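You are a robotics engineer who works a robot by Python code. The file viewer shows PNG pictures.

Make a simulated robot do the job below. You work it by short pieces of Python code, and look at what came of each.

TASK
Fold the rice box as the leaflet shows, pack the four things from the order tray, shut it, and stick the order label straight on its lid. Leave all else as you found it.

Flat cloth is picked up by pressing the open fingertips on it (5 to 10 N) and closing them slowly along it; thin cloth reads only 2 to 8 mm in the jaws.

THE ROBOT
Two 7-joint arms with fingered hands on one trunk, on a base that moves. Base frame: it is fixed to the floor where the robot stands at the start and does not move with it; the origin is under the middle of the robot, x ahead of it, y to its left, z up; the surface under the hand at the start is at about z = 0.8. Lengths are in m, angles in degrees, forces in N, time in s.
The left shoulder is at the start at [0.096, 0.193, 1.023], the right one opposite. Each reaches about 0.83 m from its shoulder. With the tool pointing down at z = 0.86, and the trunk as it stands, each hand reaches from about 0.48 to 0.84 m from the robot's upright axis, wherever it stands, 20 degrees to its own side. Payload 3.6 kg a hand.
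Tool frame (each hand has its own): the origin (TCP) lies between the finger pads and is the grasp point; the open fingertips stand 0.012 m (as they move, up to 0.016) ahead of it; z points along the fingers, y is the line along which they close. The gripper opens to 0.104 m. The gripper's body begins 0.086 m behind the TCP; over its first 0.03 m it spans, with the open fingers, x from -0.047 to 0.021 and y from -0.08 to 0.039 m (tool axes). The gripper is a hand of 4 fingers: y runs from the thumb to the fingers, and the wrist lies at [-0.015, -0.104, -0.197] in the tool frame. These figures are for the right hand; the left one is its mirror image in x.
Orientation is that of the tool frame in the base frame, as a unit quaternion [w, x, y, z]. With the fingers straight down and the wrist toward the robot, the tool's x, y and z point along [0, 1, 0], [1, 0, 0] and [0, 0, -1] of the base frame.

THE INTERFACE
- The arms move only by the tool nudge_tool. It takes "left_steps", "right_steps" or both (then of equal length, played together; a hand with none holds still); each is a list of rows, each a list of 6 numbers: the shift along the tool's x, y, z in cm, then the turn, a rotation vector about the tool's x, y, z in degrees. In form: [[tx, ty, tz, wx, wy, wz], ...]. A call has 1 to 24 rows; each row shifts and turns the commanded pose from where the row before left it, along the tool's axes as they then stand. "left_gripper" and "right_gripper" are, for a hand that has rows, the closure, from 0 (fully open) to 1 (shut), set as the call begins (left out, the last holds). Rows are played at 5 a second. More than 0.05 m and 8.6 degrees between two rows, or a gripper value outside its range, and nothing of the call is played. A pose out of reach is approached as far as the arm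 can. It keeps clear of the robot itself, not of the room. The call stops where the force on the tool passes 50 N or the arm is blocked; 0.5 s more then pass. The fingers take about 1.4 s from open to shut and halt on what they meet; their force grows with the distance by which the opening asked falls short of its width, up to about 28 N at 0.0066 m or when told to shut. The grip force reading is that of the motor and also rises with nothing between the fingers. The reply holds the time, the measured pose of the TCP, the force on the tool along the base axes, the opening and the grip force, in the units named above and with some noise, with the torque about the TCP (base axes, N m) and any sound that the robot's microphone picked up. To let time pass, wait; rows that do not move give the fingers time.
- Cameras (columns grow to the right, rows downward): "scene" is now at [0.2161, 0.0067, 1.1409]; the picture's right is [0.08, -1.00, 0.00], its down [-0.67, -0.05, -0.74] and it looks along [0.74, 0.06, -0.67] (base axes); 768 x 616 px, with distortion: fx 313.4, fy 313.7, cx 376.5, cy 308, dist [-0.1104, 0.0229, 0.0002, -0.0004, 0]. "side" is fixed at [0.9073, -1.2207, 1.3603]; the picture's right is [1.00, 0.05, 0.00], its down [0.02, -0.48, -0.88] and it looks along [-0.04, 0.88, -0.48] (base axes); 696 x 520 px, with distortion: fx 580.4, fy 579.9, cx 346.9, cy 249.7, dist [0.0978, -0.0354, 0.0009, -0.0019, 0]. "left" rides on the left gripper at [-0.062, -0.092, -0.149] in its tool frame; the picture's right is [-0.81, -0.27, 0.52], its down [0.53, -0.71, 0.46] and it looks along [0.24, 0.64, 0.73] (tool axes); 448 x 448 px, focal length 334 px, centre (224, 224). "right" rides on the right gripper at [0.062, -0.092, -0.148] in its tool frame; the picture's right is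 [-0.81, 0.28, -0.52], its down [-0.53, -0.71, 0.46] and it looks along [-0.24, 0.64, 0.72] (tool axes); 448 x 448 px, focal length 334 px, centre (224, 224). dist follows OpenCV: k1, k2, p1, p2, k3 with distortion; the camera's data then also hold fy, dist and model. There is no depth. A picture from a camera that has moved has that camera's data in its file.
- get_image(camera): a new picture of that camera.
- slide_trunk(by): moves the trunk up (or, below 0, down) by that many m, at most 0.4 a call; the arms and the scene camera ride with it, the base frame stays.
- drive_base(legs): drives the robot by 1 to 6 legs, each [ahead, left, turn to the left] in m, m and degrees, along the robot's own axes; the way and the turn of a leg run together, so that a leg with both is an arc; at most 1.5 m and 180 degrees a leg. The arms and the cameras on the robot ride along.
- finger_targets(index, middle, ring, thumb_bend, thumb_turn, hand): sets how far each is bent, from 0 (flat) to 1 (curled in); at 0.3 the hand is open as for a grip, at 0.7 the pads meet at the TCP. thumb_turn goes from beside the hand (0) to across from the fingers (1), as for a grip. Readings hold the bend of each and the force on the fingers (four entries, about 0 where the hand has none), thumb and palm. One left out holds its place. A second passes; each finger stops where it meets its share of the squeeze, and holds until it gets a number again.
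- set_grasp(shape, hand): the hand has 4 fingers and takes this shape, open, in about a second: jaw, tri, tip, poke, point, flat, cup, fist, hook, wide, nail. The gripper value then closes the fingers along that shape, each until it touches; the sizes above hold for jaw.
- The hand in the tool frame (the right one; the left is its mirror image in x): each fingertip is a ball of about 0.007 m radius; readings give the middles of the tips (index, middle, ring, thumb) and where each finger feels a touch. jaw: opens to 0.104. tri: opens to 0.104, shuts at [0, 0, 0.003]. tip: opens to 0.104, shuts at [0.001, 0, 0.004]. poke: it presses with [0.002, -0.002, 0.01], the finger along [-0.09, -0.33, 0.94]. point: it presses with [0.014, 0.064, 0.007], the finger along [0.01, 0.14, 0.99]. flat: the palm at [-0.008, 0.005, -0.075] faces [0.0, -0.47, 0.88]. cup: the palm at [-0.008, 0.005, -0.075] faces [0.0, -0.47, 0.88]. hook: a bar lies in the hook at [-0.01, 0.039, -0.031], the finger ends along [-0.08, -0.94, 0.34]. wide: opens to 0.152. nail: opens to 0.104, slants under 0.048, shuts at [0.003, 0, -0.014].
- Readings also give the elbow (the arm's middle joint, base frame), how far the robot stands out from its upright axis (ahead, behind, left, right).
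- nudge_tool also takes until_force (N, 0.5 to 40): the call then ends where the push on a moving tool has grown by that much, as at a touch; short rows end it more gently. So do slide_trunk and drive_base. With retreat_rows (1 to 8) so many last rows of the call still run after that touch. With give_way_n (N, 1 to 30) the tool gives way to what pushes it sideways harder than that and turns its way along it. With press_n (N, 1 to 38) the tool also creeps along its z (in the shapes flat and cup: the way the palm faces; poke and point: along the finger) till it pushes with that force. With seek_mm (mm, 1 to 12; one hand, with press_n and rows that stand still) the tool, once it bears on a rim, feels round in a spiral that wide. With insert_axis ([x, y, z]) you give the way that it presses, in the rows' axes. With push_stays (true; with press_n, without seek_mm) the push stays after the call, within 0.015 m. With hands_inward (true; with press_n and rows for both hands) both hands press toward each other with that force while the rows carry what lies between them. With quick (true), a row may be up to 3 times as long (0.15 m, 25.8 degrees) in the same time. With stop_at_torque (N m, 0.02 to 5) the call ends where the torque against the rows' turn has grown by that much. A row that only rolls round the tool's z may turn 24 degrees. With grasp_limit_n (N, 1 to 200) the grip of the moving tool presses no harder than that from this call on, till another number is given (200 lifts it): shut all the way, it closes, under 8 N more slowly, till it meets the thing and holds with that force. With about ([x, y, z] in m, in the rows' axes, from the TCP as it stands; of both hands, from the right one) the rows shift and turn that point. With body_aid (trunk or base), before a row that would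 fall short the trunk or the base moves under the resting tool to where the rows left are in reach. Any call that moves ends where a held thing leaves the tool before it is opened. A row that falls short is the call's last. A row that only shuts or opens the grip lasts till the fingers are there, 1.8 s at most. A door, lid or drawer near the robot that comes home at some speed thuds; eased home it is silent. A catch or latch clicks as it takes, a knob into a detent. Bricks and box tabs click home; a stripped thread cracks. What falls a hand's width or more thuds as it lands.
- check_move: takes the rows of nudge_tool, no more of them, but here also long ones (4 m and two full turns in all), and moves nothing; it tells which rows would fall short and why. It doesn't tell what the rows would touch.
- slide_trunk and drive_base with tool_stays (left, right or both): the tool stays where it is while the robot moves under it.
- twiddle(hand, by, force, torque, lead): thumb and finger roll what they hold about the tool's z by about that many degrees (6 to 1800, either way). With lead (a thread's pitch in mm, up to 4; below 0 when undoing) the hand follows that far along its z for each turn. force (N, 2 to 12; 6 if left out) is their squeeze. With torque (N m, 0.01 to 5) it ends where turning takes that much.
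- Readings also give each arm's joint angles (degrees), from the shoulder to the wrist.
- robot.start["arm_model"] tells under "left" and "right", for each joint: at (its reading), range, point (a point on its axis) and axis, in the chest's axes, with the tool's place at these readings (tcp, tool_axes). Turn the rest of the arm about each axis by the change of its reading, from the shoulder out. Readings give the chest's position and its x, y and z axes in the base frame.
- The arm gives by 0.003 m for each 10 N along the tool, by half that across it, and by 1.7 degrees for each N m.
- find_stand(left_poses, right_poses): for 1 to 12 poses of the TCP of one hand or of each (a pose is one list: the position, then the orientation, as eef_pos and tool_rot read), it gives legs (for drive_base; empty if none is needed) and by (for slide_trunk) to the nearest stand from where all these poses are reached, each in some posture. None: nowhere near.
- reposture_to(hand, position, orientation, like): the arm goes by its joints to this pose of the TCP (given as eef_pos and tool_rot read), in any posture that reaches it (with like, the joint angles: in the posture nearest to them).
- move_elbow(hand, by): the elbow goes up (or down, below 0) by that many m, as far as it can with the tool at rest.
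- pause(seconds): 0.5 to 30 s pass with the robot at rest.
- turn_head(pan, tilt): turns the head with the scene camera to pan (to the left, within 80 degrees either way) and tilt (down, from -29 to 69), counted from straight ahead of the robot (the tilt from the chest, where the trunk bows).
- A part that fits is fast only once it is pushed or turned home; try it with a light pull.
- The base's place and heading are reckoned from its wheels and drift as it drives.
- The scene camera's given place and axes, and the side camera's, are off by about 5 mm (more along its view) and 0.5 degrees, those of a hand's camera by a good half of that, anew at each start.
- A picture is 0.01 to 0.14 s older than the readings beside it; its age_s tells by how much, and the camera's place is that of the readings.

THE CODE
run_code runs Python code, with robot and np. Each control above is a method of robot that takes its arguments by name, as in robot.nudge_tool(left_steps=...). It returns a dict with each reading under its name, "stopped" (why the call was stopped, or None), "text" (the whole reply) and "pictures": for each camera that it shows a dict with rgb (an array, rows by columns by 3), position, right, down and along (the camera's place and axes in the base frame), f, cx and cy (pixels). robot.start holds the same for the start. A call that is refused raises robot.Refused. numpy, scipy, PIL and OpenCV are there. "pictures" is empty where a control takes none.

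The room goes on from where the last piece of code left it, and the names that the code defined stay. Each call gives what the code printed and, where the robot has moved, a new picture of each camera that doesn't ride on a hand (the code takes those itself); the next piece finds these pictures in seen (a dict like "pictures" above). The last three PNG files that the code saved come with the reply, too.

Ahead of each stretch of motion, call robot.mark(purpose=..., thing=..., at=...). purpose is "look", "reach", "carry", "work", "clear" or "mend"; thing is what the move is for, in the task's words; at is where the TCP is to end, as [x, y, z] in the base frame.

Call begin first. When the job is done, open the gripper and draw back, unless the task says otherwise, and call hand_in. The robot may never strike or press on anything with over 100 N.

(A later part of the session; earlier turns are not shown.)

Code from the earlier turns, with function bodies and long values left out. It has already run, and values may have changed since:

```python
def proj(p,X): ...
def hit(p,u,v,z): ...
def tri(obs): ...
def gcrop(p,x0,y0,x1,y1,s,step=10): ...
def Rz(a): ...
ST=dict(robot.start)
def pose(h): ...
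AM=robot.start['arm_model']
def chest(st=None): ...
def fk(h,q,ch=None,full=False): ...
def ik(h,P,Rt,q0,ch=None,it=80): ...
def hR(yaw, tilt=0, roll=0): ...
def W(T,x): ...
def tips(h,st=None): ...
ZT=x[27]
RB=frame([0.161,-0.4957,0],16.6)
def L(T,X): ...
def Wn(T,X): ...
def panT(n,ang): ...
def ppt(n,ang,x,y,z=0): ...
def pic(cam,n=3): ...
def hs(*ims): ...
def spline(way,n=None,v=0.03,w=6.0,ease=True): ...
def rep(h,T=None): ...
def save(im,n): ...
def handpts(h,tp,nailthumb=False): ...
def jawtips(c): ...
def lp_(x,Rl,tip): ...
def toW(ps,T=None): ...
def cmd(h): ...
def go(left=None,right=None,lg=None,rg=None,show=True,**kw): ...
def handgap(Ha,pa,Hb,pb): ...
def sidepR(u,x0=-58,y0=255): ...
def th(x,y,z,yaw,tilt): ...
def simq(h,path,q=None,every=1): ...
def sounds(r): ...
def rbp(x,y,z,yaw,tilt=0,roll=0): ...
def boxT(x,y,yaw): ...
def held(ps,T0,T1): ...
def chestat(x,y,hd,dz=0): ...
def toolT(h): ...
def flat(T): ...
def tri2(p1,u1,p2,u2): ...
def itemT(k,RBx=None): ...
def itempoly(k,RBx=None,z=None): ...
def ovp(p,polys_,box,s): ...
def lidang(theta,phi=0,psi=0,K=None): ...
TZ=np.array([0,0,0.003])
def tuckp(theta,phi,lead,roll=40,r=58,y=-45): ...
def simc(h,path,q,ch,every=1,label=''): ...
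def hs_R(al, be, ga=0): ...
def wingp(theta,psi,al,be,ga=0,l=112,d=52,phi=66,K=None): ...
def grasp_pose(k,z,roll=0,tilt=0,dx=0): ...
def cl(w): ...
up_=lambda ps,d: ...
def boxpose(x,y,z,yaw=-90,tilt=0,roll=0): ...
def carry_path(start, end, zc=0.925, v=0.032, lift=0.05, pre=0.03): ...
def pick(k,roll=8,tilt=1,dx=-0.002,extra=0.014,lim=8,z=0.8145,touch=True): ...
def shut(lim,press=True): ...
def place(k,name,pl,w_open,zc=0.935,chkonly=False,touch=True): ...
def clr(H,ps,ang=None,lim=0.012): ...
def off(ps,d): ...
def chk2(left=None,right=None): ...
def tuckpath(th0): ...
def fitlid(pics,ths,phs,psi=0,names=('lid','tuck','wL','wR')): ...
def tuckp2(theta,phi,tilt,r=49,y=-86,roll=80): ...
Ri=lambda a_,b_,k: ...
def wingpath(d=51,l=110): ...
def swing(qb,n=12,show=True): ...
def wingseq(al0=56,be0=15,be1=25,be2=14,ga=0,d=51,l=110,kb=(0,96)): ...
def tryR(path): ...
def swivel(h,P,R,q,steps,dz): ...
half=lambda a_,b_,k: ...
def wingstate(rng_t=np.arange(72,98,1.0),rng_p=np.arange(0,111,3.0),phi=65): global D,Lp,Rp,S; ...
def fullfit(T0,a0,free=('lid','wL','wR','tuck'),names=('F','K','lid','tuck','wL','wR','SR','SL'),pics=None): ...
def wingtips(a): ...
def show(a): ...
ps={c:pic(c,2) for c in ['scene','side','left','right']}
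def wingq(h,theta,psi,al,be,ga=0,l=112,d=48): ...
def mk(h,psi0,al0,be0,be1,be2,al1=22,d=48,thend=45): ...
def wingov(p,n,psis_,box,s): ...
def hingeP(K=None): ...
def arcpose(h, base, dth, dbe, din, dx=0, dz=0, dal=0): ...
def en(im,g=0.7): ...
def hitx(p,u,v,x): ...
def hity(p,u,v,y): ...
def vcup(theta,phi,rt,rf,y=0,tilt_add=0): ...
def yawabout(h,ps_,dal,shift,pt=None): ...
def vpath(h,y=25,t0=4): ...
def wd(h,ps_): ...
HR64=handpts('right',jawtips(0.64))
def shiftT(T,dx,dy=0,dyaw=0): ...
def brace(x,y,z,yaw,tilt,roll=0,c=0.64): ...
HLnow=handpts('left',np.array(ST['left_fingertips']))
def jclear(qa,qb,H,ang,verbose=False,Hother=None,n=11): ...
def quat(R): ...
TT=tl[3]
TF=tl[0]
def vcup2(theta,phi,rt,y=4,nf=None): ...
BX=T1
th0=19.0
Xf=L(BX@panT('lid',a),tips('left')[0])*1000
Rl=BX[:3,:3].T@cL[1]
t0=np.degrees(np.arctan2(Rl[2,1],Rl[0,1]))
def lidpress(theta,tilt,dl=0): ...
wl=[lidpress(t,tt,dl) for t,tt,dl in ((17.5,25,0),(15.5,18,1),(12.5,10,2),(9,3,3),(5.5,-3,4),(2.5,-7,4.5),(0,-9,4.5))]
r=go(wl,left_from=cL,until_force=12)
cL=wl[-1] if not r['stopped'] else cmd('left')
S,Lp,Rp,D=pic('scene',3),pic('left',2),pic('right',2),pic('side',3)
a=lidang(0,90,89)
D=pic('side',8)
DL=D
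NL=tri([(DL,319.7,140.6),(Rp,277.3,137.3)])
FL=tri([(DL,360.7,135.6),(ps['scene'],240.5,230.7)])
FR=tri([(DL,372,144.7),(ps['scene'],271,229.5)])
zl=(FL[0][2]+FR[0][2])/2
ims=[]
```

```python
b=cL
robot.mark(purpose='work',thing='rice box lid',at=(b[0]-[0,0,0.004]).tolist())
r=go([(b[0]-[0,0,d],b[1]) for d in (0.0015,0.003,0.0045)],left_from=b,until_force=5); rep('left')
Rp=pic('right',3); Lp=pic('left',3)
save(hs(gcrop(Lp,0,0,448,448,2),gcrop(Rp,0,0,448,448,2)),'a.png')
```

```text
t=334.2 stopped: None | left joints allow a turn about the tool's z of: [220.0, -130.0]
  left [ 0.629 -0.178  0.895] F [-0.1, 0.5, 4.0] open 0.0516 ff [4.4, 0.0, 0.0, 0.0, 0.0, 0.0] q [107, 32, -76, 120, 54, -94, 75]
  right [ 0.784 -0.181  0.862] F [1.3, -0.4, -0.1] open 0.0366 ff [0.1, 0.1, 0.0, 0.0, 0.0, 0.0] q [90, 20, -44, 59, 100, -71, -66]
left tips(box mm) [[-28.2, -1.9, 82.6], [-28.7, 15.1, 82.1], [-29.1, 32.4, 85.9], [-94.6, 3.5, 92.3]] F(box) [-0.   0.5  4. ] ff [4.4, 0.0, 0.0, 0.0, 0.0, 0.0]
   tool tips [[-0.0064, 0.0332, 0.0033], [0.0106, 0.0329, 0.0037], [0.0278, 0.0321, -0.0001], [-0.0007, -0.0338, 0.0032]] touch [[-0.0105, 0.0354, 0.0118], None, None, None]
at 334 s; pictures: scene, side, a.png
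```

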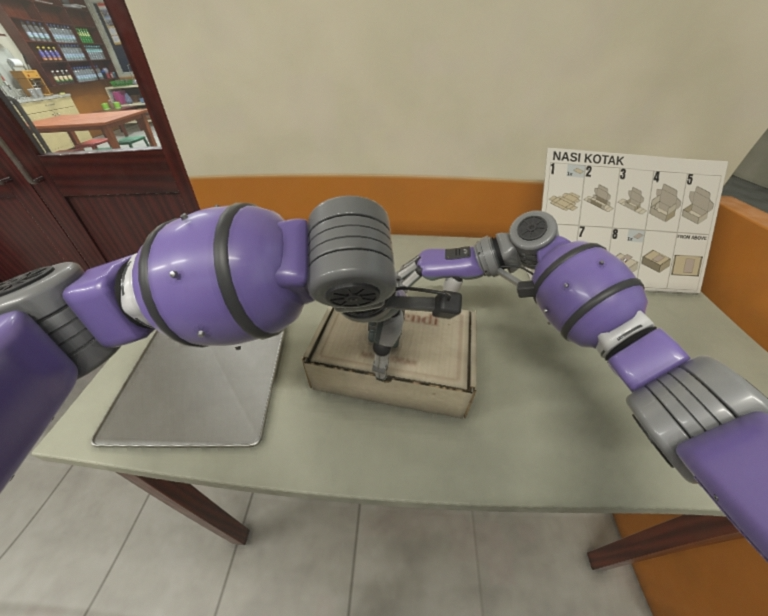

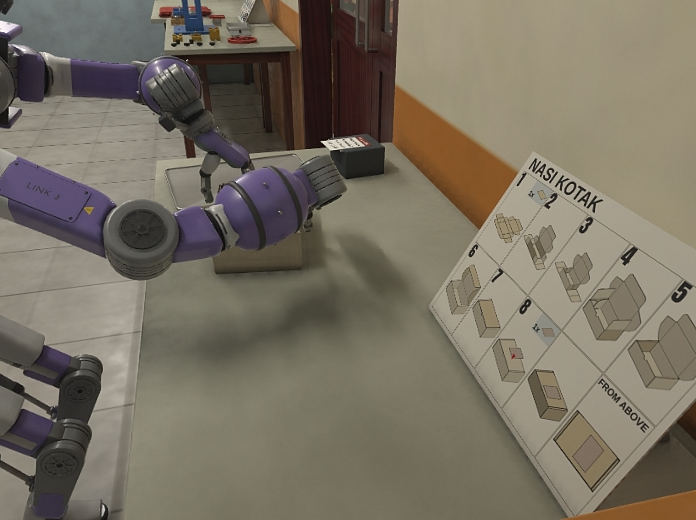

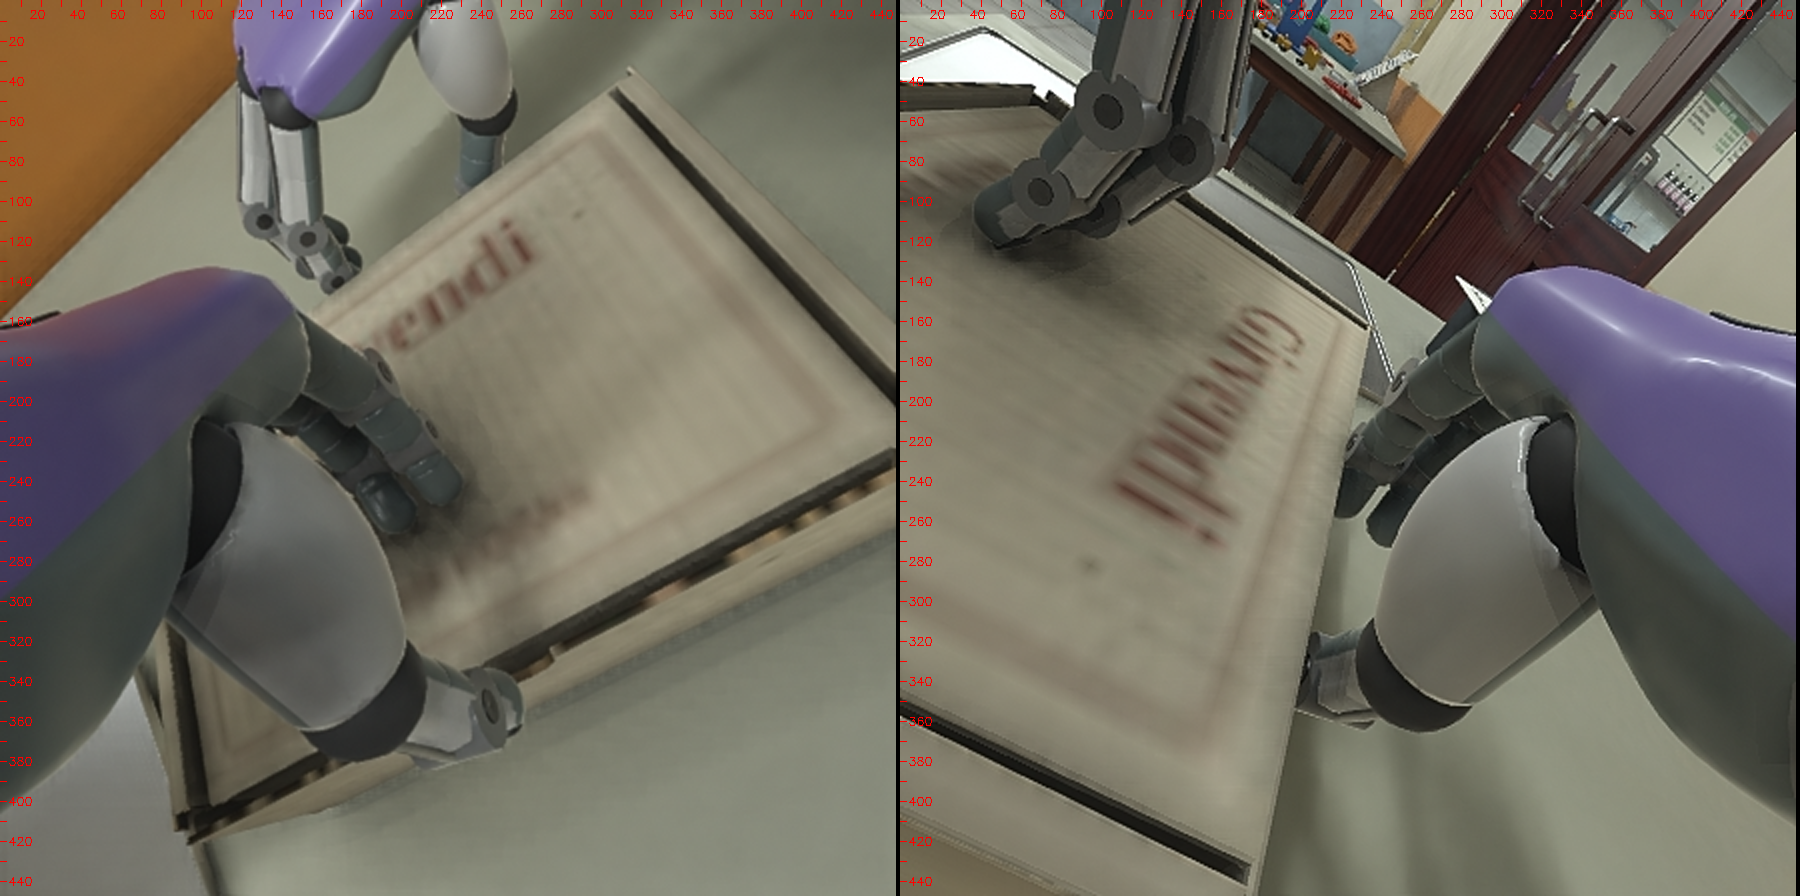

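```python
LB=np.eye(4); LB[:3,:3]=Rz(22.2); LB[:3,3]=[0.7975,0.214,0.8775]   # label frame: origin mid of near edge
def labp(x,y,z,yaw,tilt,roll=0,T=None):
    T=LB if T is None else T
    return lp_(W(T,np.array([x,y,z])/1000),T[:3,:3]@hR(yaw,tilt,roll),TZ)
qL=np.array(ST['left_joint angles'],float)
rng=np.random.default_rng(0)
def allik(h,w,n=14):
    out=[]; rg=np.array(AM[h]['range'])
    for k in range(n):
        q,e,a_=ik(h,*w,rg[:,0]+(rg[:,1]-rg[:,0])*rng.uniform(0.15,0.85,7),it=60)
        if e*1000+a_<1 and not any(abs(q-o).max()<30 for o in out): out.append(q)
    return [o.round().astype(int).tolist() for o in out]
for nm,w in [('below60',labp(14,0,0,0,60)),('below64',labp(14,0,0,0,64)),('top90',labp(14,0,0,180,-90)),('top80',labp(14,0,0,180,-80)),
             ('place below65',labp(-45,-20,118,0,65,T=BX)),('place top70',labp(-45,-20,118,180,-70,T=BX))]:
    print(nm,wd('left',w),(w[0]+w[1]@[0.015,-0.104,-0.197]).round(3),allik('left',w))
print(qL.round())
```

```text
below60 530 [0.596 0.148 0.887] [[82, 48, -68, 68, 116, 34, -45], [84, -14, 71, 68, 53, -46, -106], [-63, 136, 47, 68, 138, 56, -22], [67, -1, 36, 68, -110, 26, 92], [60, 22, -2, 68, 9, 0, 11], [60, 20, 2, 68, 77, -2, -60], [60, 27, -10, 68, -81, -5, 109], [106, 49, -110, 68, -50, -49, 149], [60, 21, 0, 68, -113, 1, 132]]
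below64 537 [0.596 0.148 0.872] [[106, 47, -115, 66, 128, 54, -26], [102, -13, 107, 66, 41, -62, -128], [61, 29, -16, 66, 68, 13, -36], [60, 17, 4, 66, -25, 7, 39], [60, 22, -3, 66, 26, 7, -5], [61, 11, 14, 66, -65, 12, 70], [74, 44, -55, 66, -78, -33, 140]]
top90 515 [0.631 0.13  0.981] [[-43, 144, 30, 74, 26, -19, -66], [83, 44, -50, 74, -148, 46, 38], [105, 50, -89, 74, 38, -36, -121], [78, -9, 41, 74, -8, -61, 146], [111, -20, 99, 74, -30, -48, 103], [76, 39, -35, 74, 29, -50, -151], [70, 29, -16, 74, -158, 55, 15], [90, -17, 63, 74, 162, 58, -51]]
top80 527 [0.65  0.138 1.015] [[119, -18, 106, 70, -53, -48, 113], [127, 44, -122, 70, -113, 31, 54], [-41, 145, 31, 70, 77, -18, -117], [84, 39, -40, 70, -142, 60, 24], [-43, 142, 38, 70, -105, 22, 61], [102, 47, -77, 70, -127, 48, 39], [79, 0, 27, 70, -6, -72, 160], [94, -15, 62, 70, -30, -65, 136], [127, 44, -122, 70, 68, -31, -126]]
place below65 313 [ 0.423 -0.215  0.912] [[49, 28, -66, 129, 114, 65, -104], [106, 23, -124, 129, 136, 111, -73], [9, -15, -24, 129, -30, -9, 6], [64, 32, -80, 129, -63, -78, 82]]
place top70 315 [ 0.499 -0.235  1.088] [[99, 22, -76, 128, 42, -106, -96], [120, 24, -95, 128, -127, 91, 98], [130, 22, -104, 128, 56, -82, -77]]
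[107.  32. -76. 120.  54. -94.  75.]
at 334 s; pictures: none, as the robot has not moved
```

```python
H80=handpts('left',jawtips(0.8)); HLc=handpts('left',jawtips(1.0))
for t in (-90,-80,-70,-65,-60):
    R=hR(180,t); print(t,[round((((H[1]-TZ)@R.T)[:,2]-H[2]).min()*1000) for H in (H80,HLc)],round((((H80[1]-TZ)@R.T)[:,0]+H80[2]).max()*1000))
pre=labp(-65,0,14,180,-80)
qp,e,a_=ik('left',*pre,[105,50,-89,74,38,-36,-121]); print(qp.round(),e,a_)
p0=pose('left'); up=(p0[0]+[0,0,0.03],p0[1])
def jR(f): return fk('left',qL+(qp-qL)*f)[1]
way=[up,(W(BX,[-0.055,0.04,0.165]),jR(0.15)),(W(BX,[-0.03,0.14,0.18]),jR(0.4)),(W(BX,[0.02,0.26,0.15]),jR(0.68)),(W(LB,[-0.10,-0.01,0.035]),jR(0.93)),pre]
chk2(way)
pl=spline([p0]+way,v=0.035,w=8.2,ease=False); print(len(pl))
ang=lidang(-2,90,89); q=qL.copy()
for i,w in enumerate(pl):
    q,e,a_=ik('left',*w,q,it=25); pts=fk('left',q,chest(),True)[2]; X=H80[1]@w[1].T+w[0]
    if i%2==0 or i==len(pl)-1: print(i,q.round(),round(e*1000+a_),'minz',round(((X[:,2]-H80[2]).min()-ZT)*1000),'elbow',pts[3].round(2),clr(H80,w,ang,0.03),handgap(H80,w,HR64,pose('right'))[2])
```

```text
-90 [-49, -42] 8
-80 [-41, -35] 11
-70 [-33, -28] 14
-65 [-31, -24] 16
-60 [-29, -22] 17
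[ 107.   61.  -87.   95.   47.  -52. -124.] 2.0955000055363631e-16 5.255085073052014e-14
every row is in reach
left fingertips at the last pose, as now bent (base frame): [[0.732, 0.192, 0.857], [0.738, 0.176, 0.856], [0.741, 0.159, 0.857], [0.745, 0.191, 0.923]]
22
0 [112.  32. -76. 120.  59. -95.  74.] 0 minz 110 elbow [0.44 0.09 1.08] {} 85
2 [121.  34. -79. 119.  66. -92.  58.] 0 minz 142 elbow [0.43 0.09 1.12] {} 95
4 [126.  37. -82. 119.  69. -89.  40.] 0 minz 152 elbow [0.42 0.11 1.14] {} 108
6 [128.  42. -84. 119.  69. -87.  21.] 0 minz 155 elbow [0.4  0.12 1.15] {} 121
8 [128.  47. -85. 119.  69. -84.   0.] 0 minz 153 elbow [0.37 0.14 1.15] {} 135
10 [127.  52. -86. 118.  66. -81. -20.] 0 minz 145 elbow [0.35 0.15 1.14] {} 150
12 [124.  56. -86. 117.  63. -77. -40.] 0 minz 130 elbow [0.33 0.16 1.13] {} 173
14 [120.  60. -87. 114.  59. -71. -60.] 0 minz 116 elbow [0.31 0.17 1.12] {} 195
16 [117.  62. -87. 112.  56. -67. -79.] 0 minz 103 elbow [0.3  0.17 1.11] {} 212
18 [114.  64. -88. 108.  52. -62. -96.] 0 minz 85 elbow [0.29 0.18 1.1 ] {} 235
20 [ 111.   64.  -89.  102.   49.  -55. -114.] 0 minz 61 elbow [0.29 0.18 1.09] {} 261
21 [ 110.   61.  -90.   95.   48.  -51. -123.] 0 minz 46 elbow [0.3  0.17 1.08] {} 273
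at 334 s; pictures: scene, side
```

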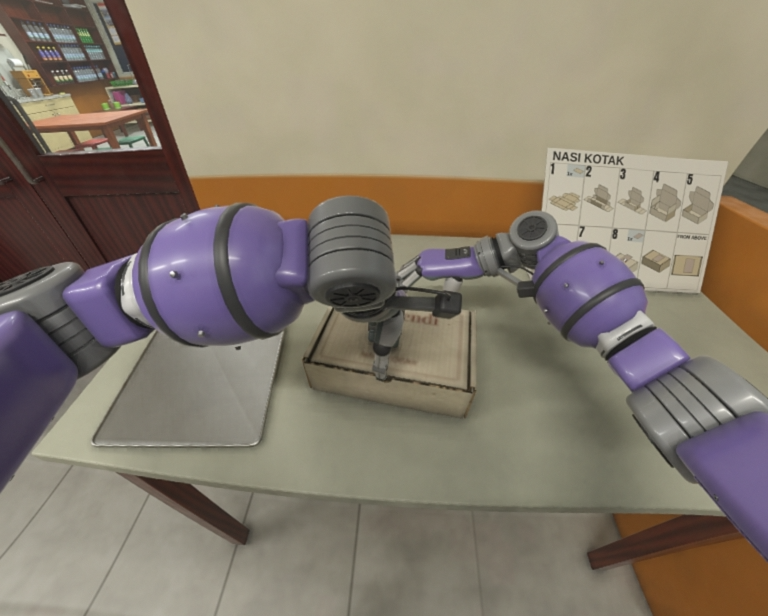

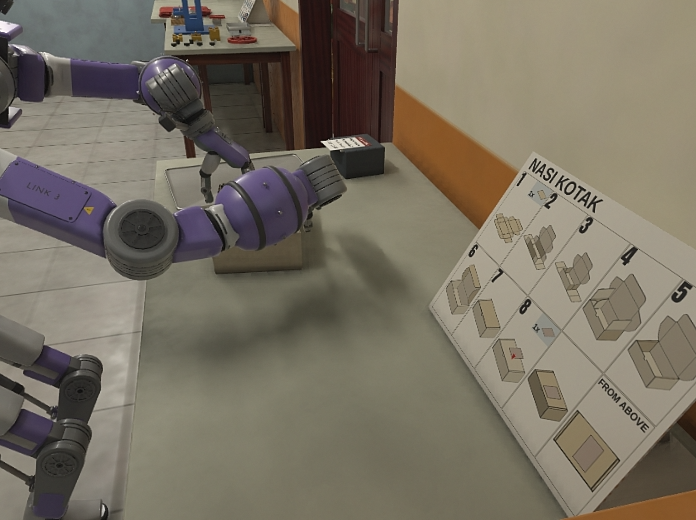

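```python
robot.mark(purpose='clear',thing='rice box lid',at=pl[1][0].tolist())
r=go(pl[:2],show=False)
robot.mark(purpose='reach',thing='order label',at=pre[0].tolist())
r=go(pl[2:],lg=0.8,left_from=pl[1]); print(ST['left_elbow'],ST['left_fingertips'])
S,Lp,Rp,D=pic('scene',4),pic('left',4),pic('right',3),pic('side',3)
LC=np.array([[0,39,0],[0,-39,0],[114,-39,0],[114,39,0]])/1000
save(hs(ovp(Lp,[Wn(LB,LC)],(0,0,448,448),2),gcrop(Rp,0,0,448,448,2)),'a.png')
save(gcrop(S,285,275,495,430,7),'b.png')
```

```text
t=339.6 stopped: None | left joints allow a turn about the tool's z of: [140.0, -230.0]
  left [0.737 0.188 0.889] F [0.2, 0.3, 0.0] open 0.022 ff [0.0, 0.0, 0.0, 0.0, 0.0, 0.0] q [114, 61, -97, 94, 49, -49, -122]
  right [ 0.784 -0.181  0.862] F [-0.1, -0.5, 0.0] open 0.0379 ff [0.1, 0.0, 0.0, 0.0, 0.0, 0.0] q [89, 21, -44, 60, 100, -70, -66]
[0.3082, 0.1676, 1.0933] [[-0.0059, 0.0176, 0.004], [0.011, 0.0167, 0.0035], [0.028, 0.0177, 0.0014], [-0.0005, -0.019, 0.0029]]
at 340 s; pictures: scene, side, a.png, b.png
```

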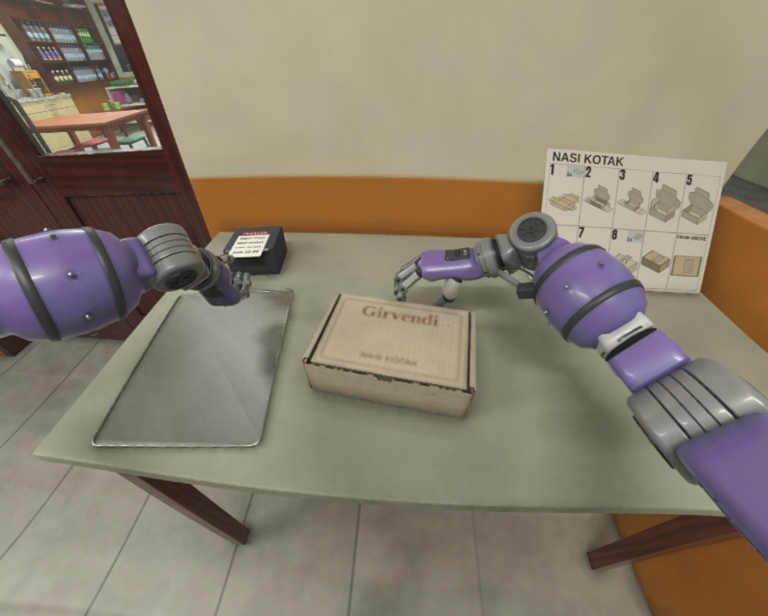

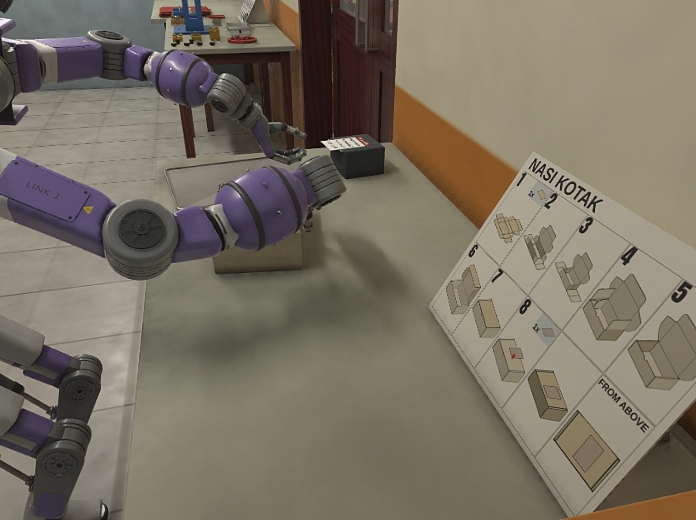

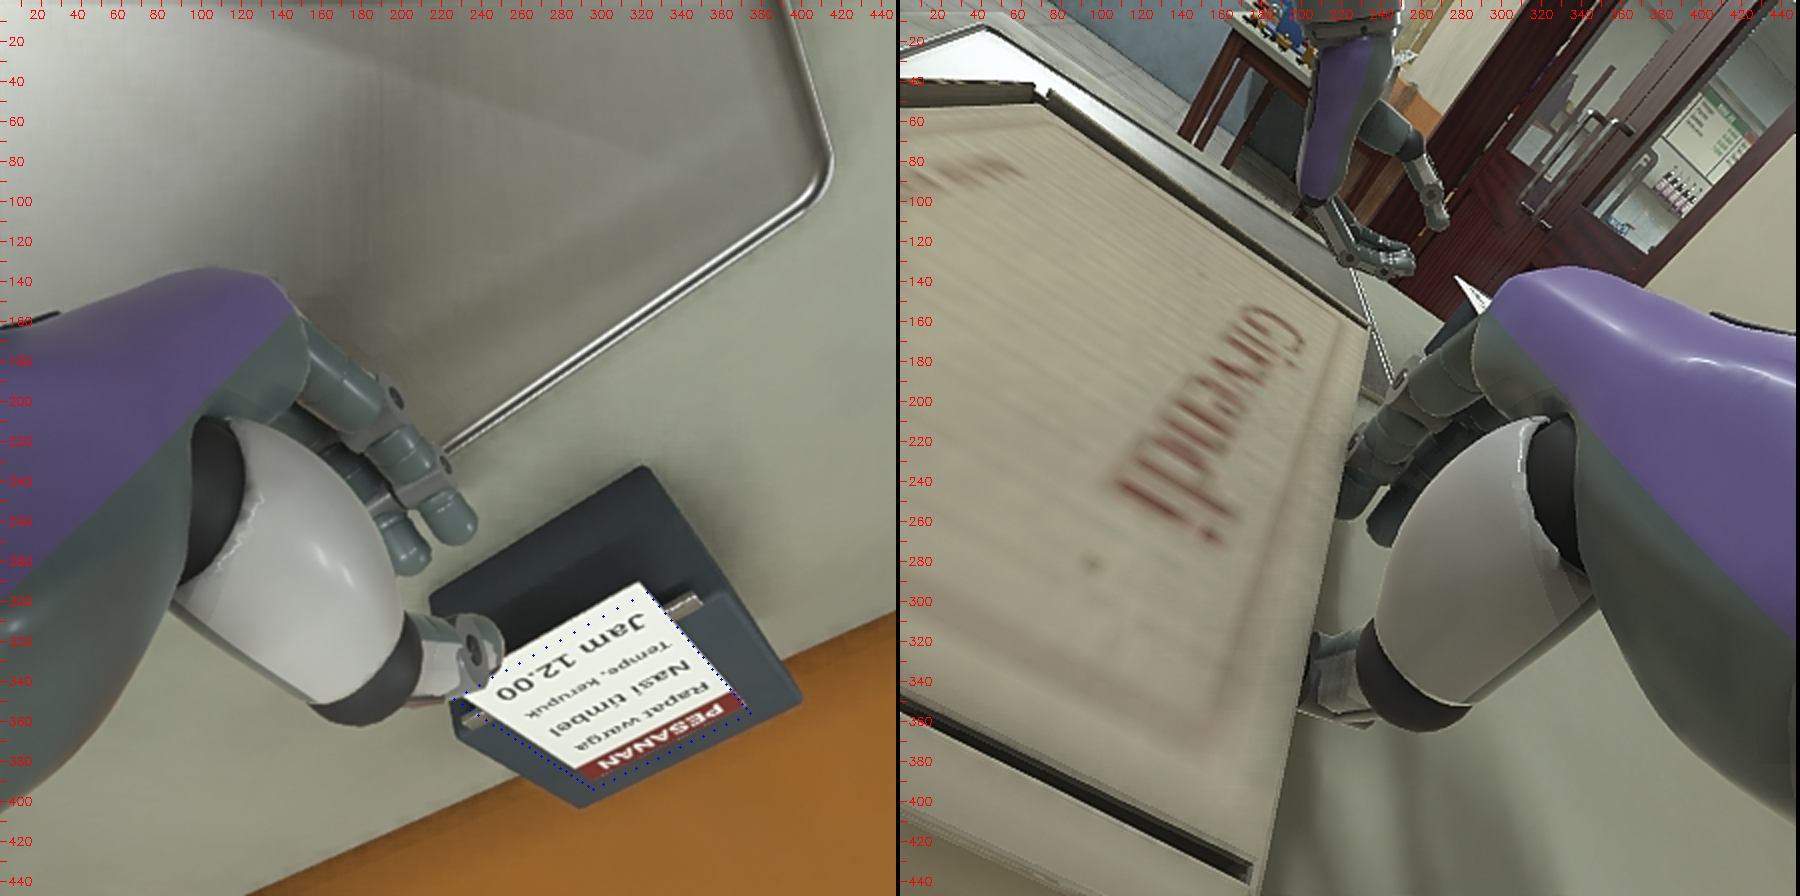

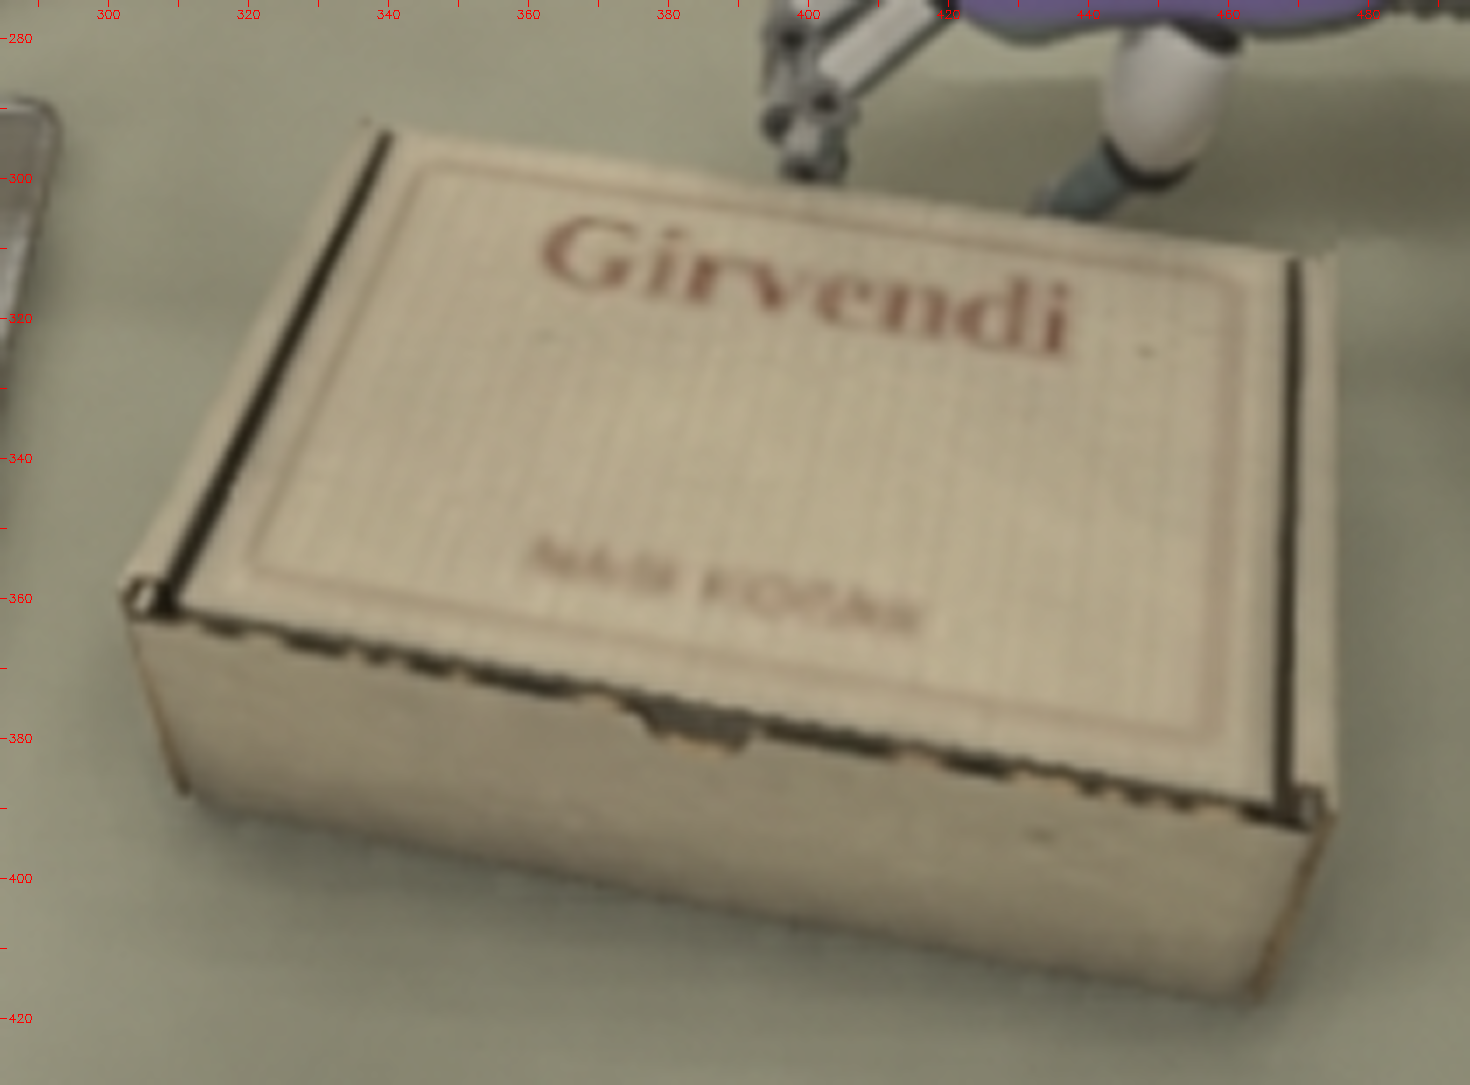

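```python
save(gcrop(Lp,215,280,390,405,9),'a.png')
save(hs(gcrop(S,215,220,295,285,11),gcrop(D,290,120,385,180,9)),'b.png')
```

```text
at 340 s; pictures: a.png, b.png
```

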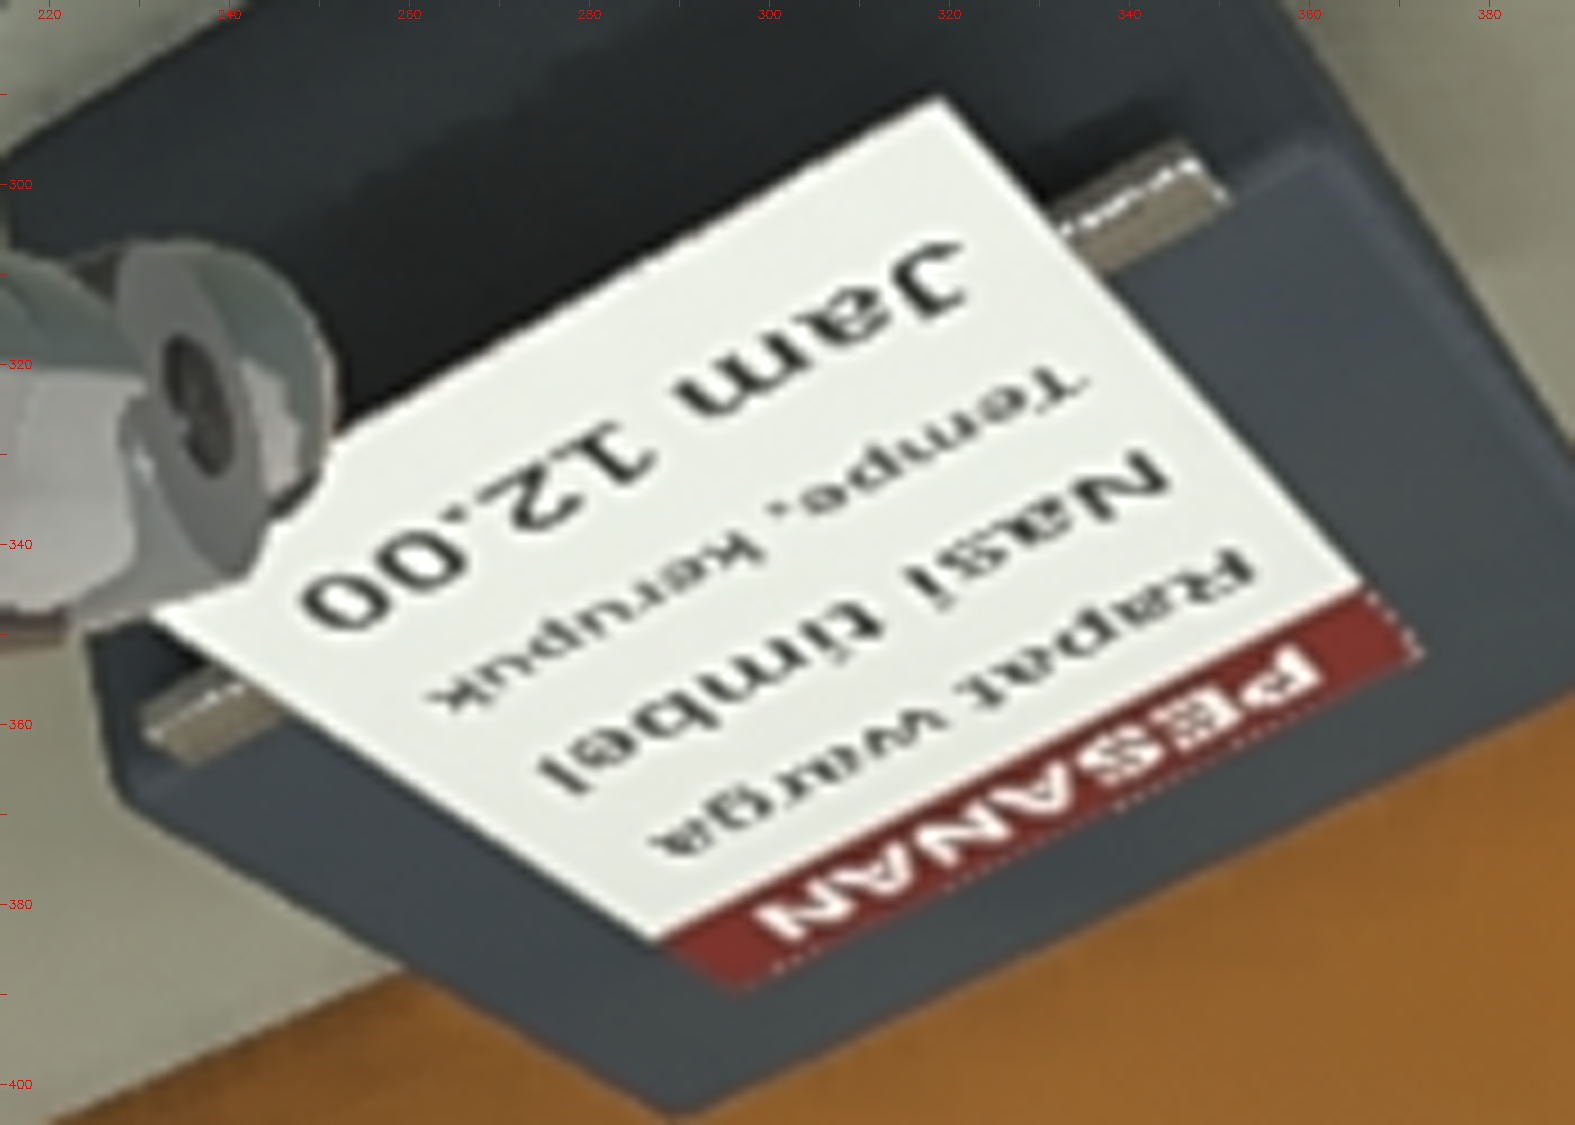

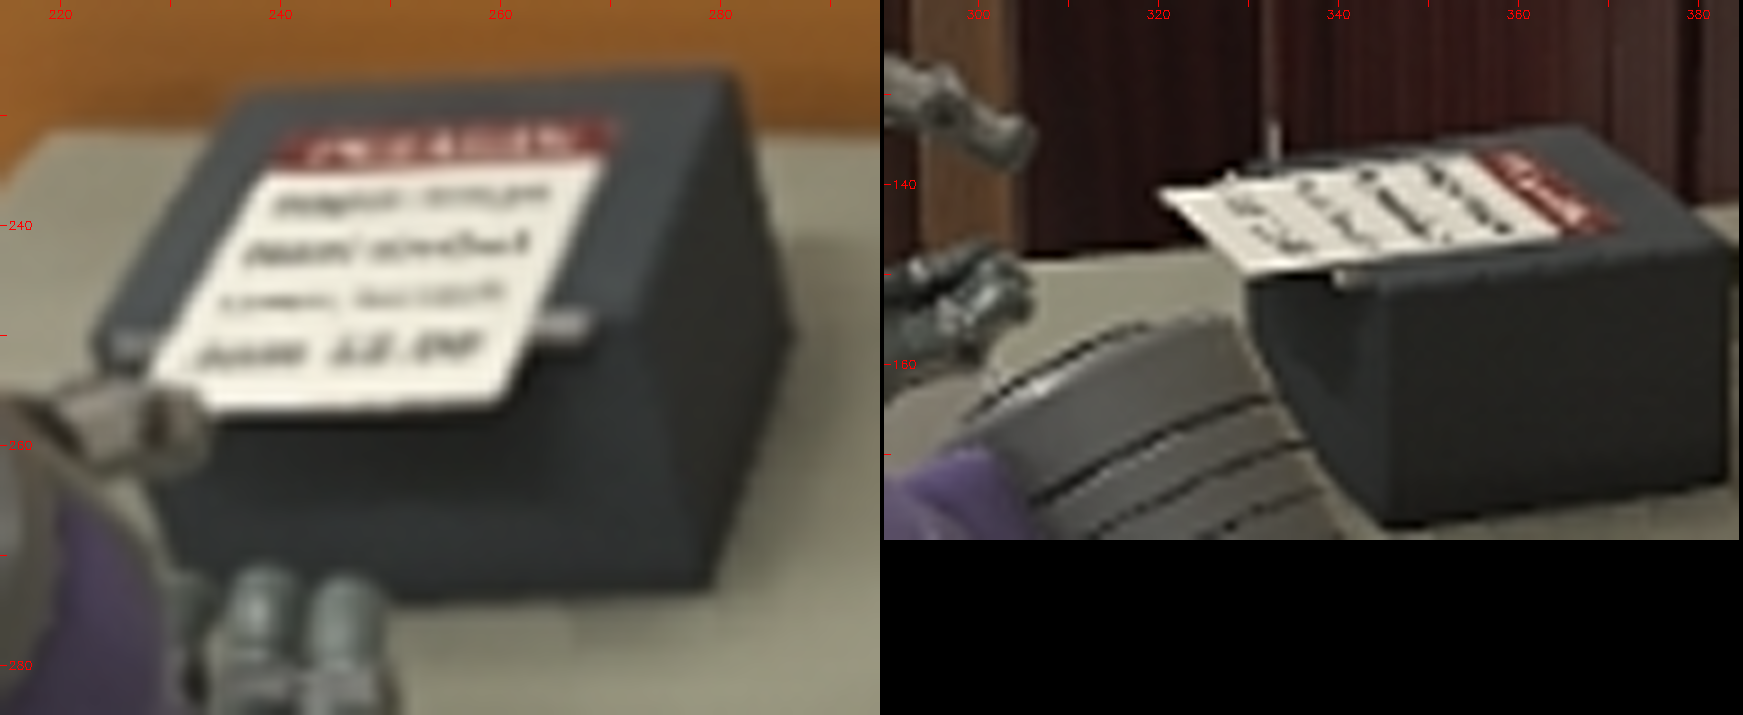

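```python
from scipy.optimize import least_squares
obs=[(Lp,'NL',318.8,290),(Lp,'FL',372.8,352.3),(Lp,'FR',297,390),(Lp,'HL',366,344.3),(Lp,'HR',287,384.3),
     (DL,'NL',319.7,140.6),(DL,'NR',330,150),(DL,'FL',360.7,135.6),(DL,'FR',372,144.7),(S,'FL',240.5,230.9),(S,'FR',271.2,230.2),(S,'NR',260,256.2),(S,'HL',238,235.2),(S,'HR',269.3,234)]
def lpts(v):
    ln,w,hh=v[4:7]; return {'NL':[0,w/2,0],'NR':[0,-w/2,0],'FL':[ln,w/2,0],'FR':[ln,-w/2,0],'HL':[hh,w/2,0],'HR':[hh,-w/2,0]}
def mkT(v):
    T=np.eye(4); T[:3,:3]=Rz(v[3]); T[:3,3]=v[:3]; return T
def res(v,ob): 
    T=mkT(v); P=lpts(v); return np.concatenate([proj(p,W(T,P[n]))-[u,w] for p,n,u,w in ob]).ravel()
v0=[0.7975,0.214,0.8775,22.2,0.114,0.078,0.097]
s=least_squares(res,v0,args=(obs,),x_scale=[.01,.01,.01,1,.01,.01,.01]); print(s.x.round(4),np.round(s.fun,1)); vall=s.x
s=least_squares(lambda v:res(np.r_[v,vall[4:]],obs[:5]),vall[:4],x_scale=[.01,.01,.01,1]); print('left only',s.x.round(4),np.round(s.fun,1)); vleft=s.x
T=mkT(np.r_[vleft]); 
print('bar',[(L(T,hit(Lp,*uv,vleft[2]-0.0005))*1000).round(1) for uv in [(347.5,297.5),(231,361.3)]])
tp=tips('left'); print(proj(D,tp).round(1),proj(Rp,tp).round(1),proj(Lp,tp).round(1),proj(S,tp).round(1))
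save(gcrop(Rp,220,85,300,165,12),'a.png')
```

```text
[ 0.796  0.213  0.874 22.837  0.117  0.077  0.097] [ 0.1  0.7  0.6  0.4 -0.2  0.6  0.2  0.2  0.1  0.1 -0.3  1.4 -0.7  1.2 -0.   1.4  0.1  1.  -0.2  1.2 -0.5  0.4 -0.6  0.1  0.   0.8 -0.3  0.4]
left only [ 0.796  0.213  0.874 22.777] [ 0.   0.3  0.4  0.  -0.4  0.1 -0.  -0.2 -0.  -0.4]
bar [array([24.5, 50.4, -0.5]), array([ 24.2, -49.5,  -0.5])]
[[300.2 149.9]
 [302.  151.6]
 [303.  154.2]
 [302.4 136.4]] [[249.4 126.6]
 [251.6 130.1]
 [252.3 134. ]
 [268.1 110.2]] [[223.8 264.9]
 [200.5 280.2]
 [175.5 291.7]
 [233.8 326.3]] [[231.4 275.3]
 [239.2 274.8]
 [247.  275.4]
 [229.6 258.9]]
at 340 s; pictures: a.png
```

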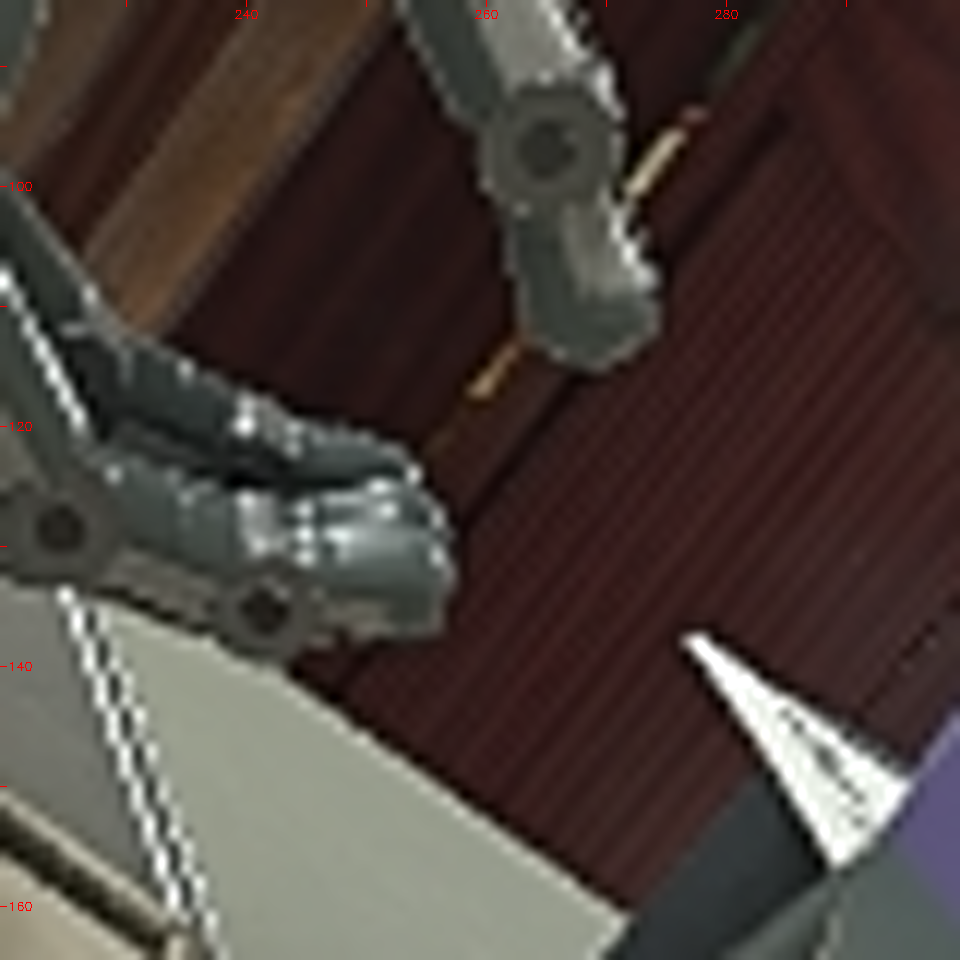

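```python
LB=mkT(vleft); LEN,WID=vall[4],vall[5]
LC=np.array([[0,WID/2,0],[0,-WID/2,0],[LEN,-WID/2,0],[LEN,WID/2,0]])
g=labp(12,1.5,-0.3,180,-81)
way=[labp(-28,1.5,1.5,180,-81),labp(-8,1.5,0,180,-81),g]
robot.mark(purpose='reach',thing='order label',at=g[0].tolist())
r=go(spline([pose('left')]+way,n=6),until_force=3)
print((L(LB,tips('left'))*1000).round(1))
Lp=pic('left',2); Rp=pic('right',2); D=pic('side',3)
save(hs(ovp(Lp,[Wn(LB,LC)],(100,150,448,448),3),gcrop(D,290,115,385,180,9)),'a.png')
```

```text
t=343.0 stopped: None | left joints allow a turn about the tool's z of: [150.0, -260.0]
  left [0.803 0.218 0.874] F [0.9, 0.0, 0.9] open 0.022 ff [0.0, 0.0, 0.1, 0.0, 0.1, 0.0] q [113, 49, -98, 71, 56, -40, -130]
  right [ 0.784 -0.181  0.862] F [0.4, 0.0, 0.1] open 0.0379 ff [0.0, 0.0, 0.0, 0.0, 0.2, 0.0] q [89, 21, -44, 60, 100, -70, -66]
[[  9.7   8.2 -17.7]
 [  9.4  -8.7 -16.7]
 [  7.2 -25.7 -17.3]
 [ 14.3   2.9  18.7]]
at 343 s; pictures: scene, side, a.png
```

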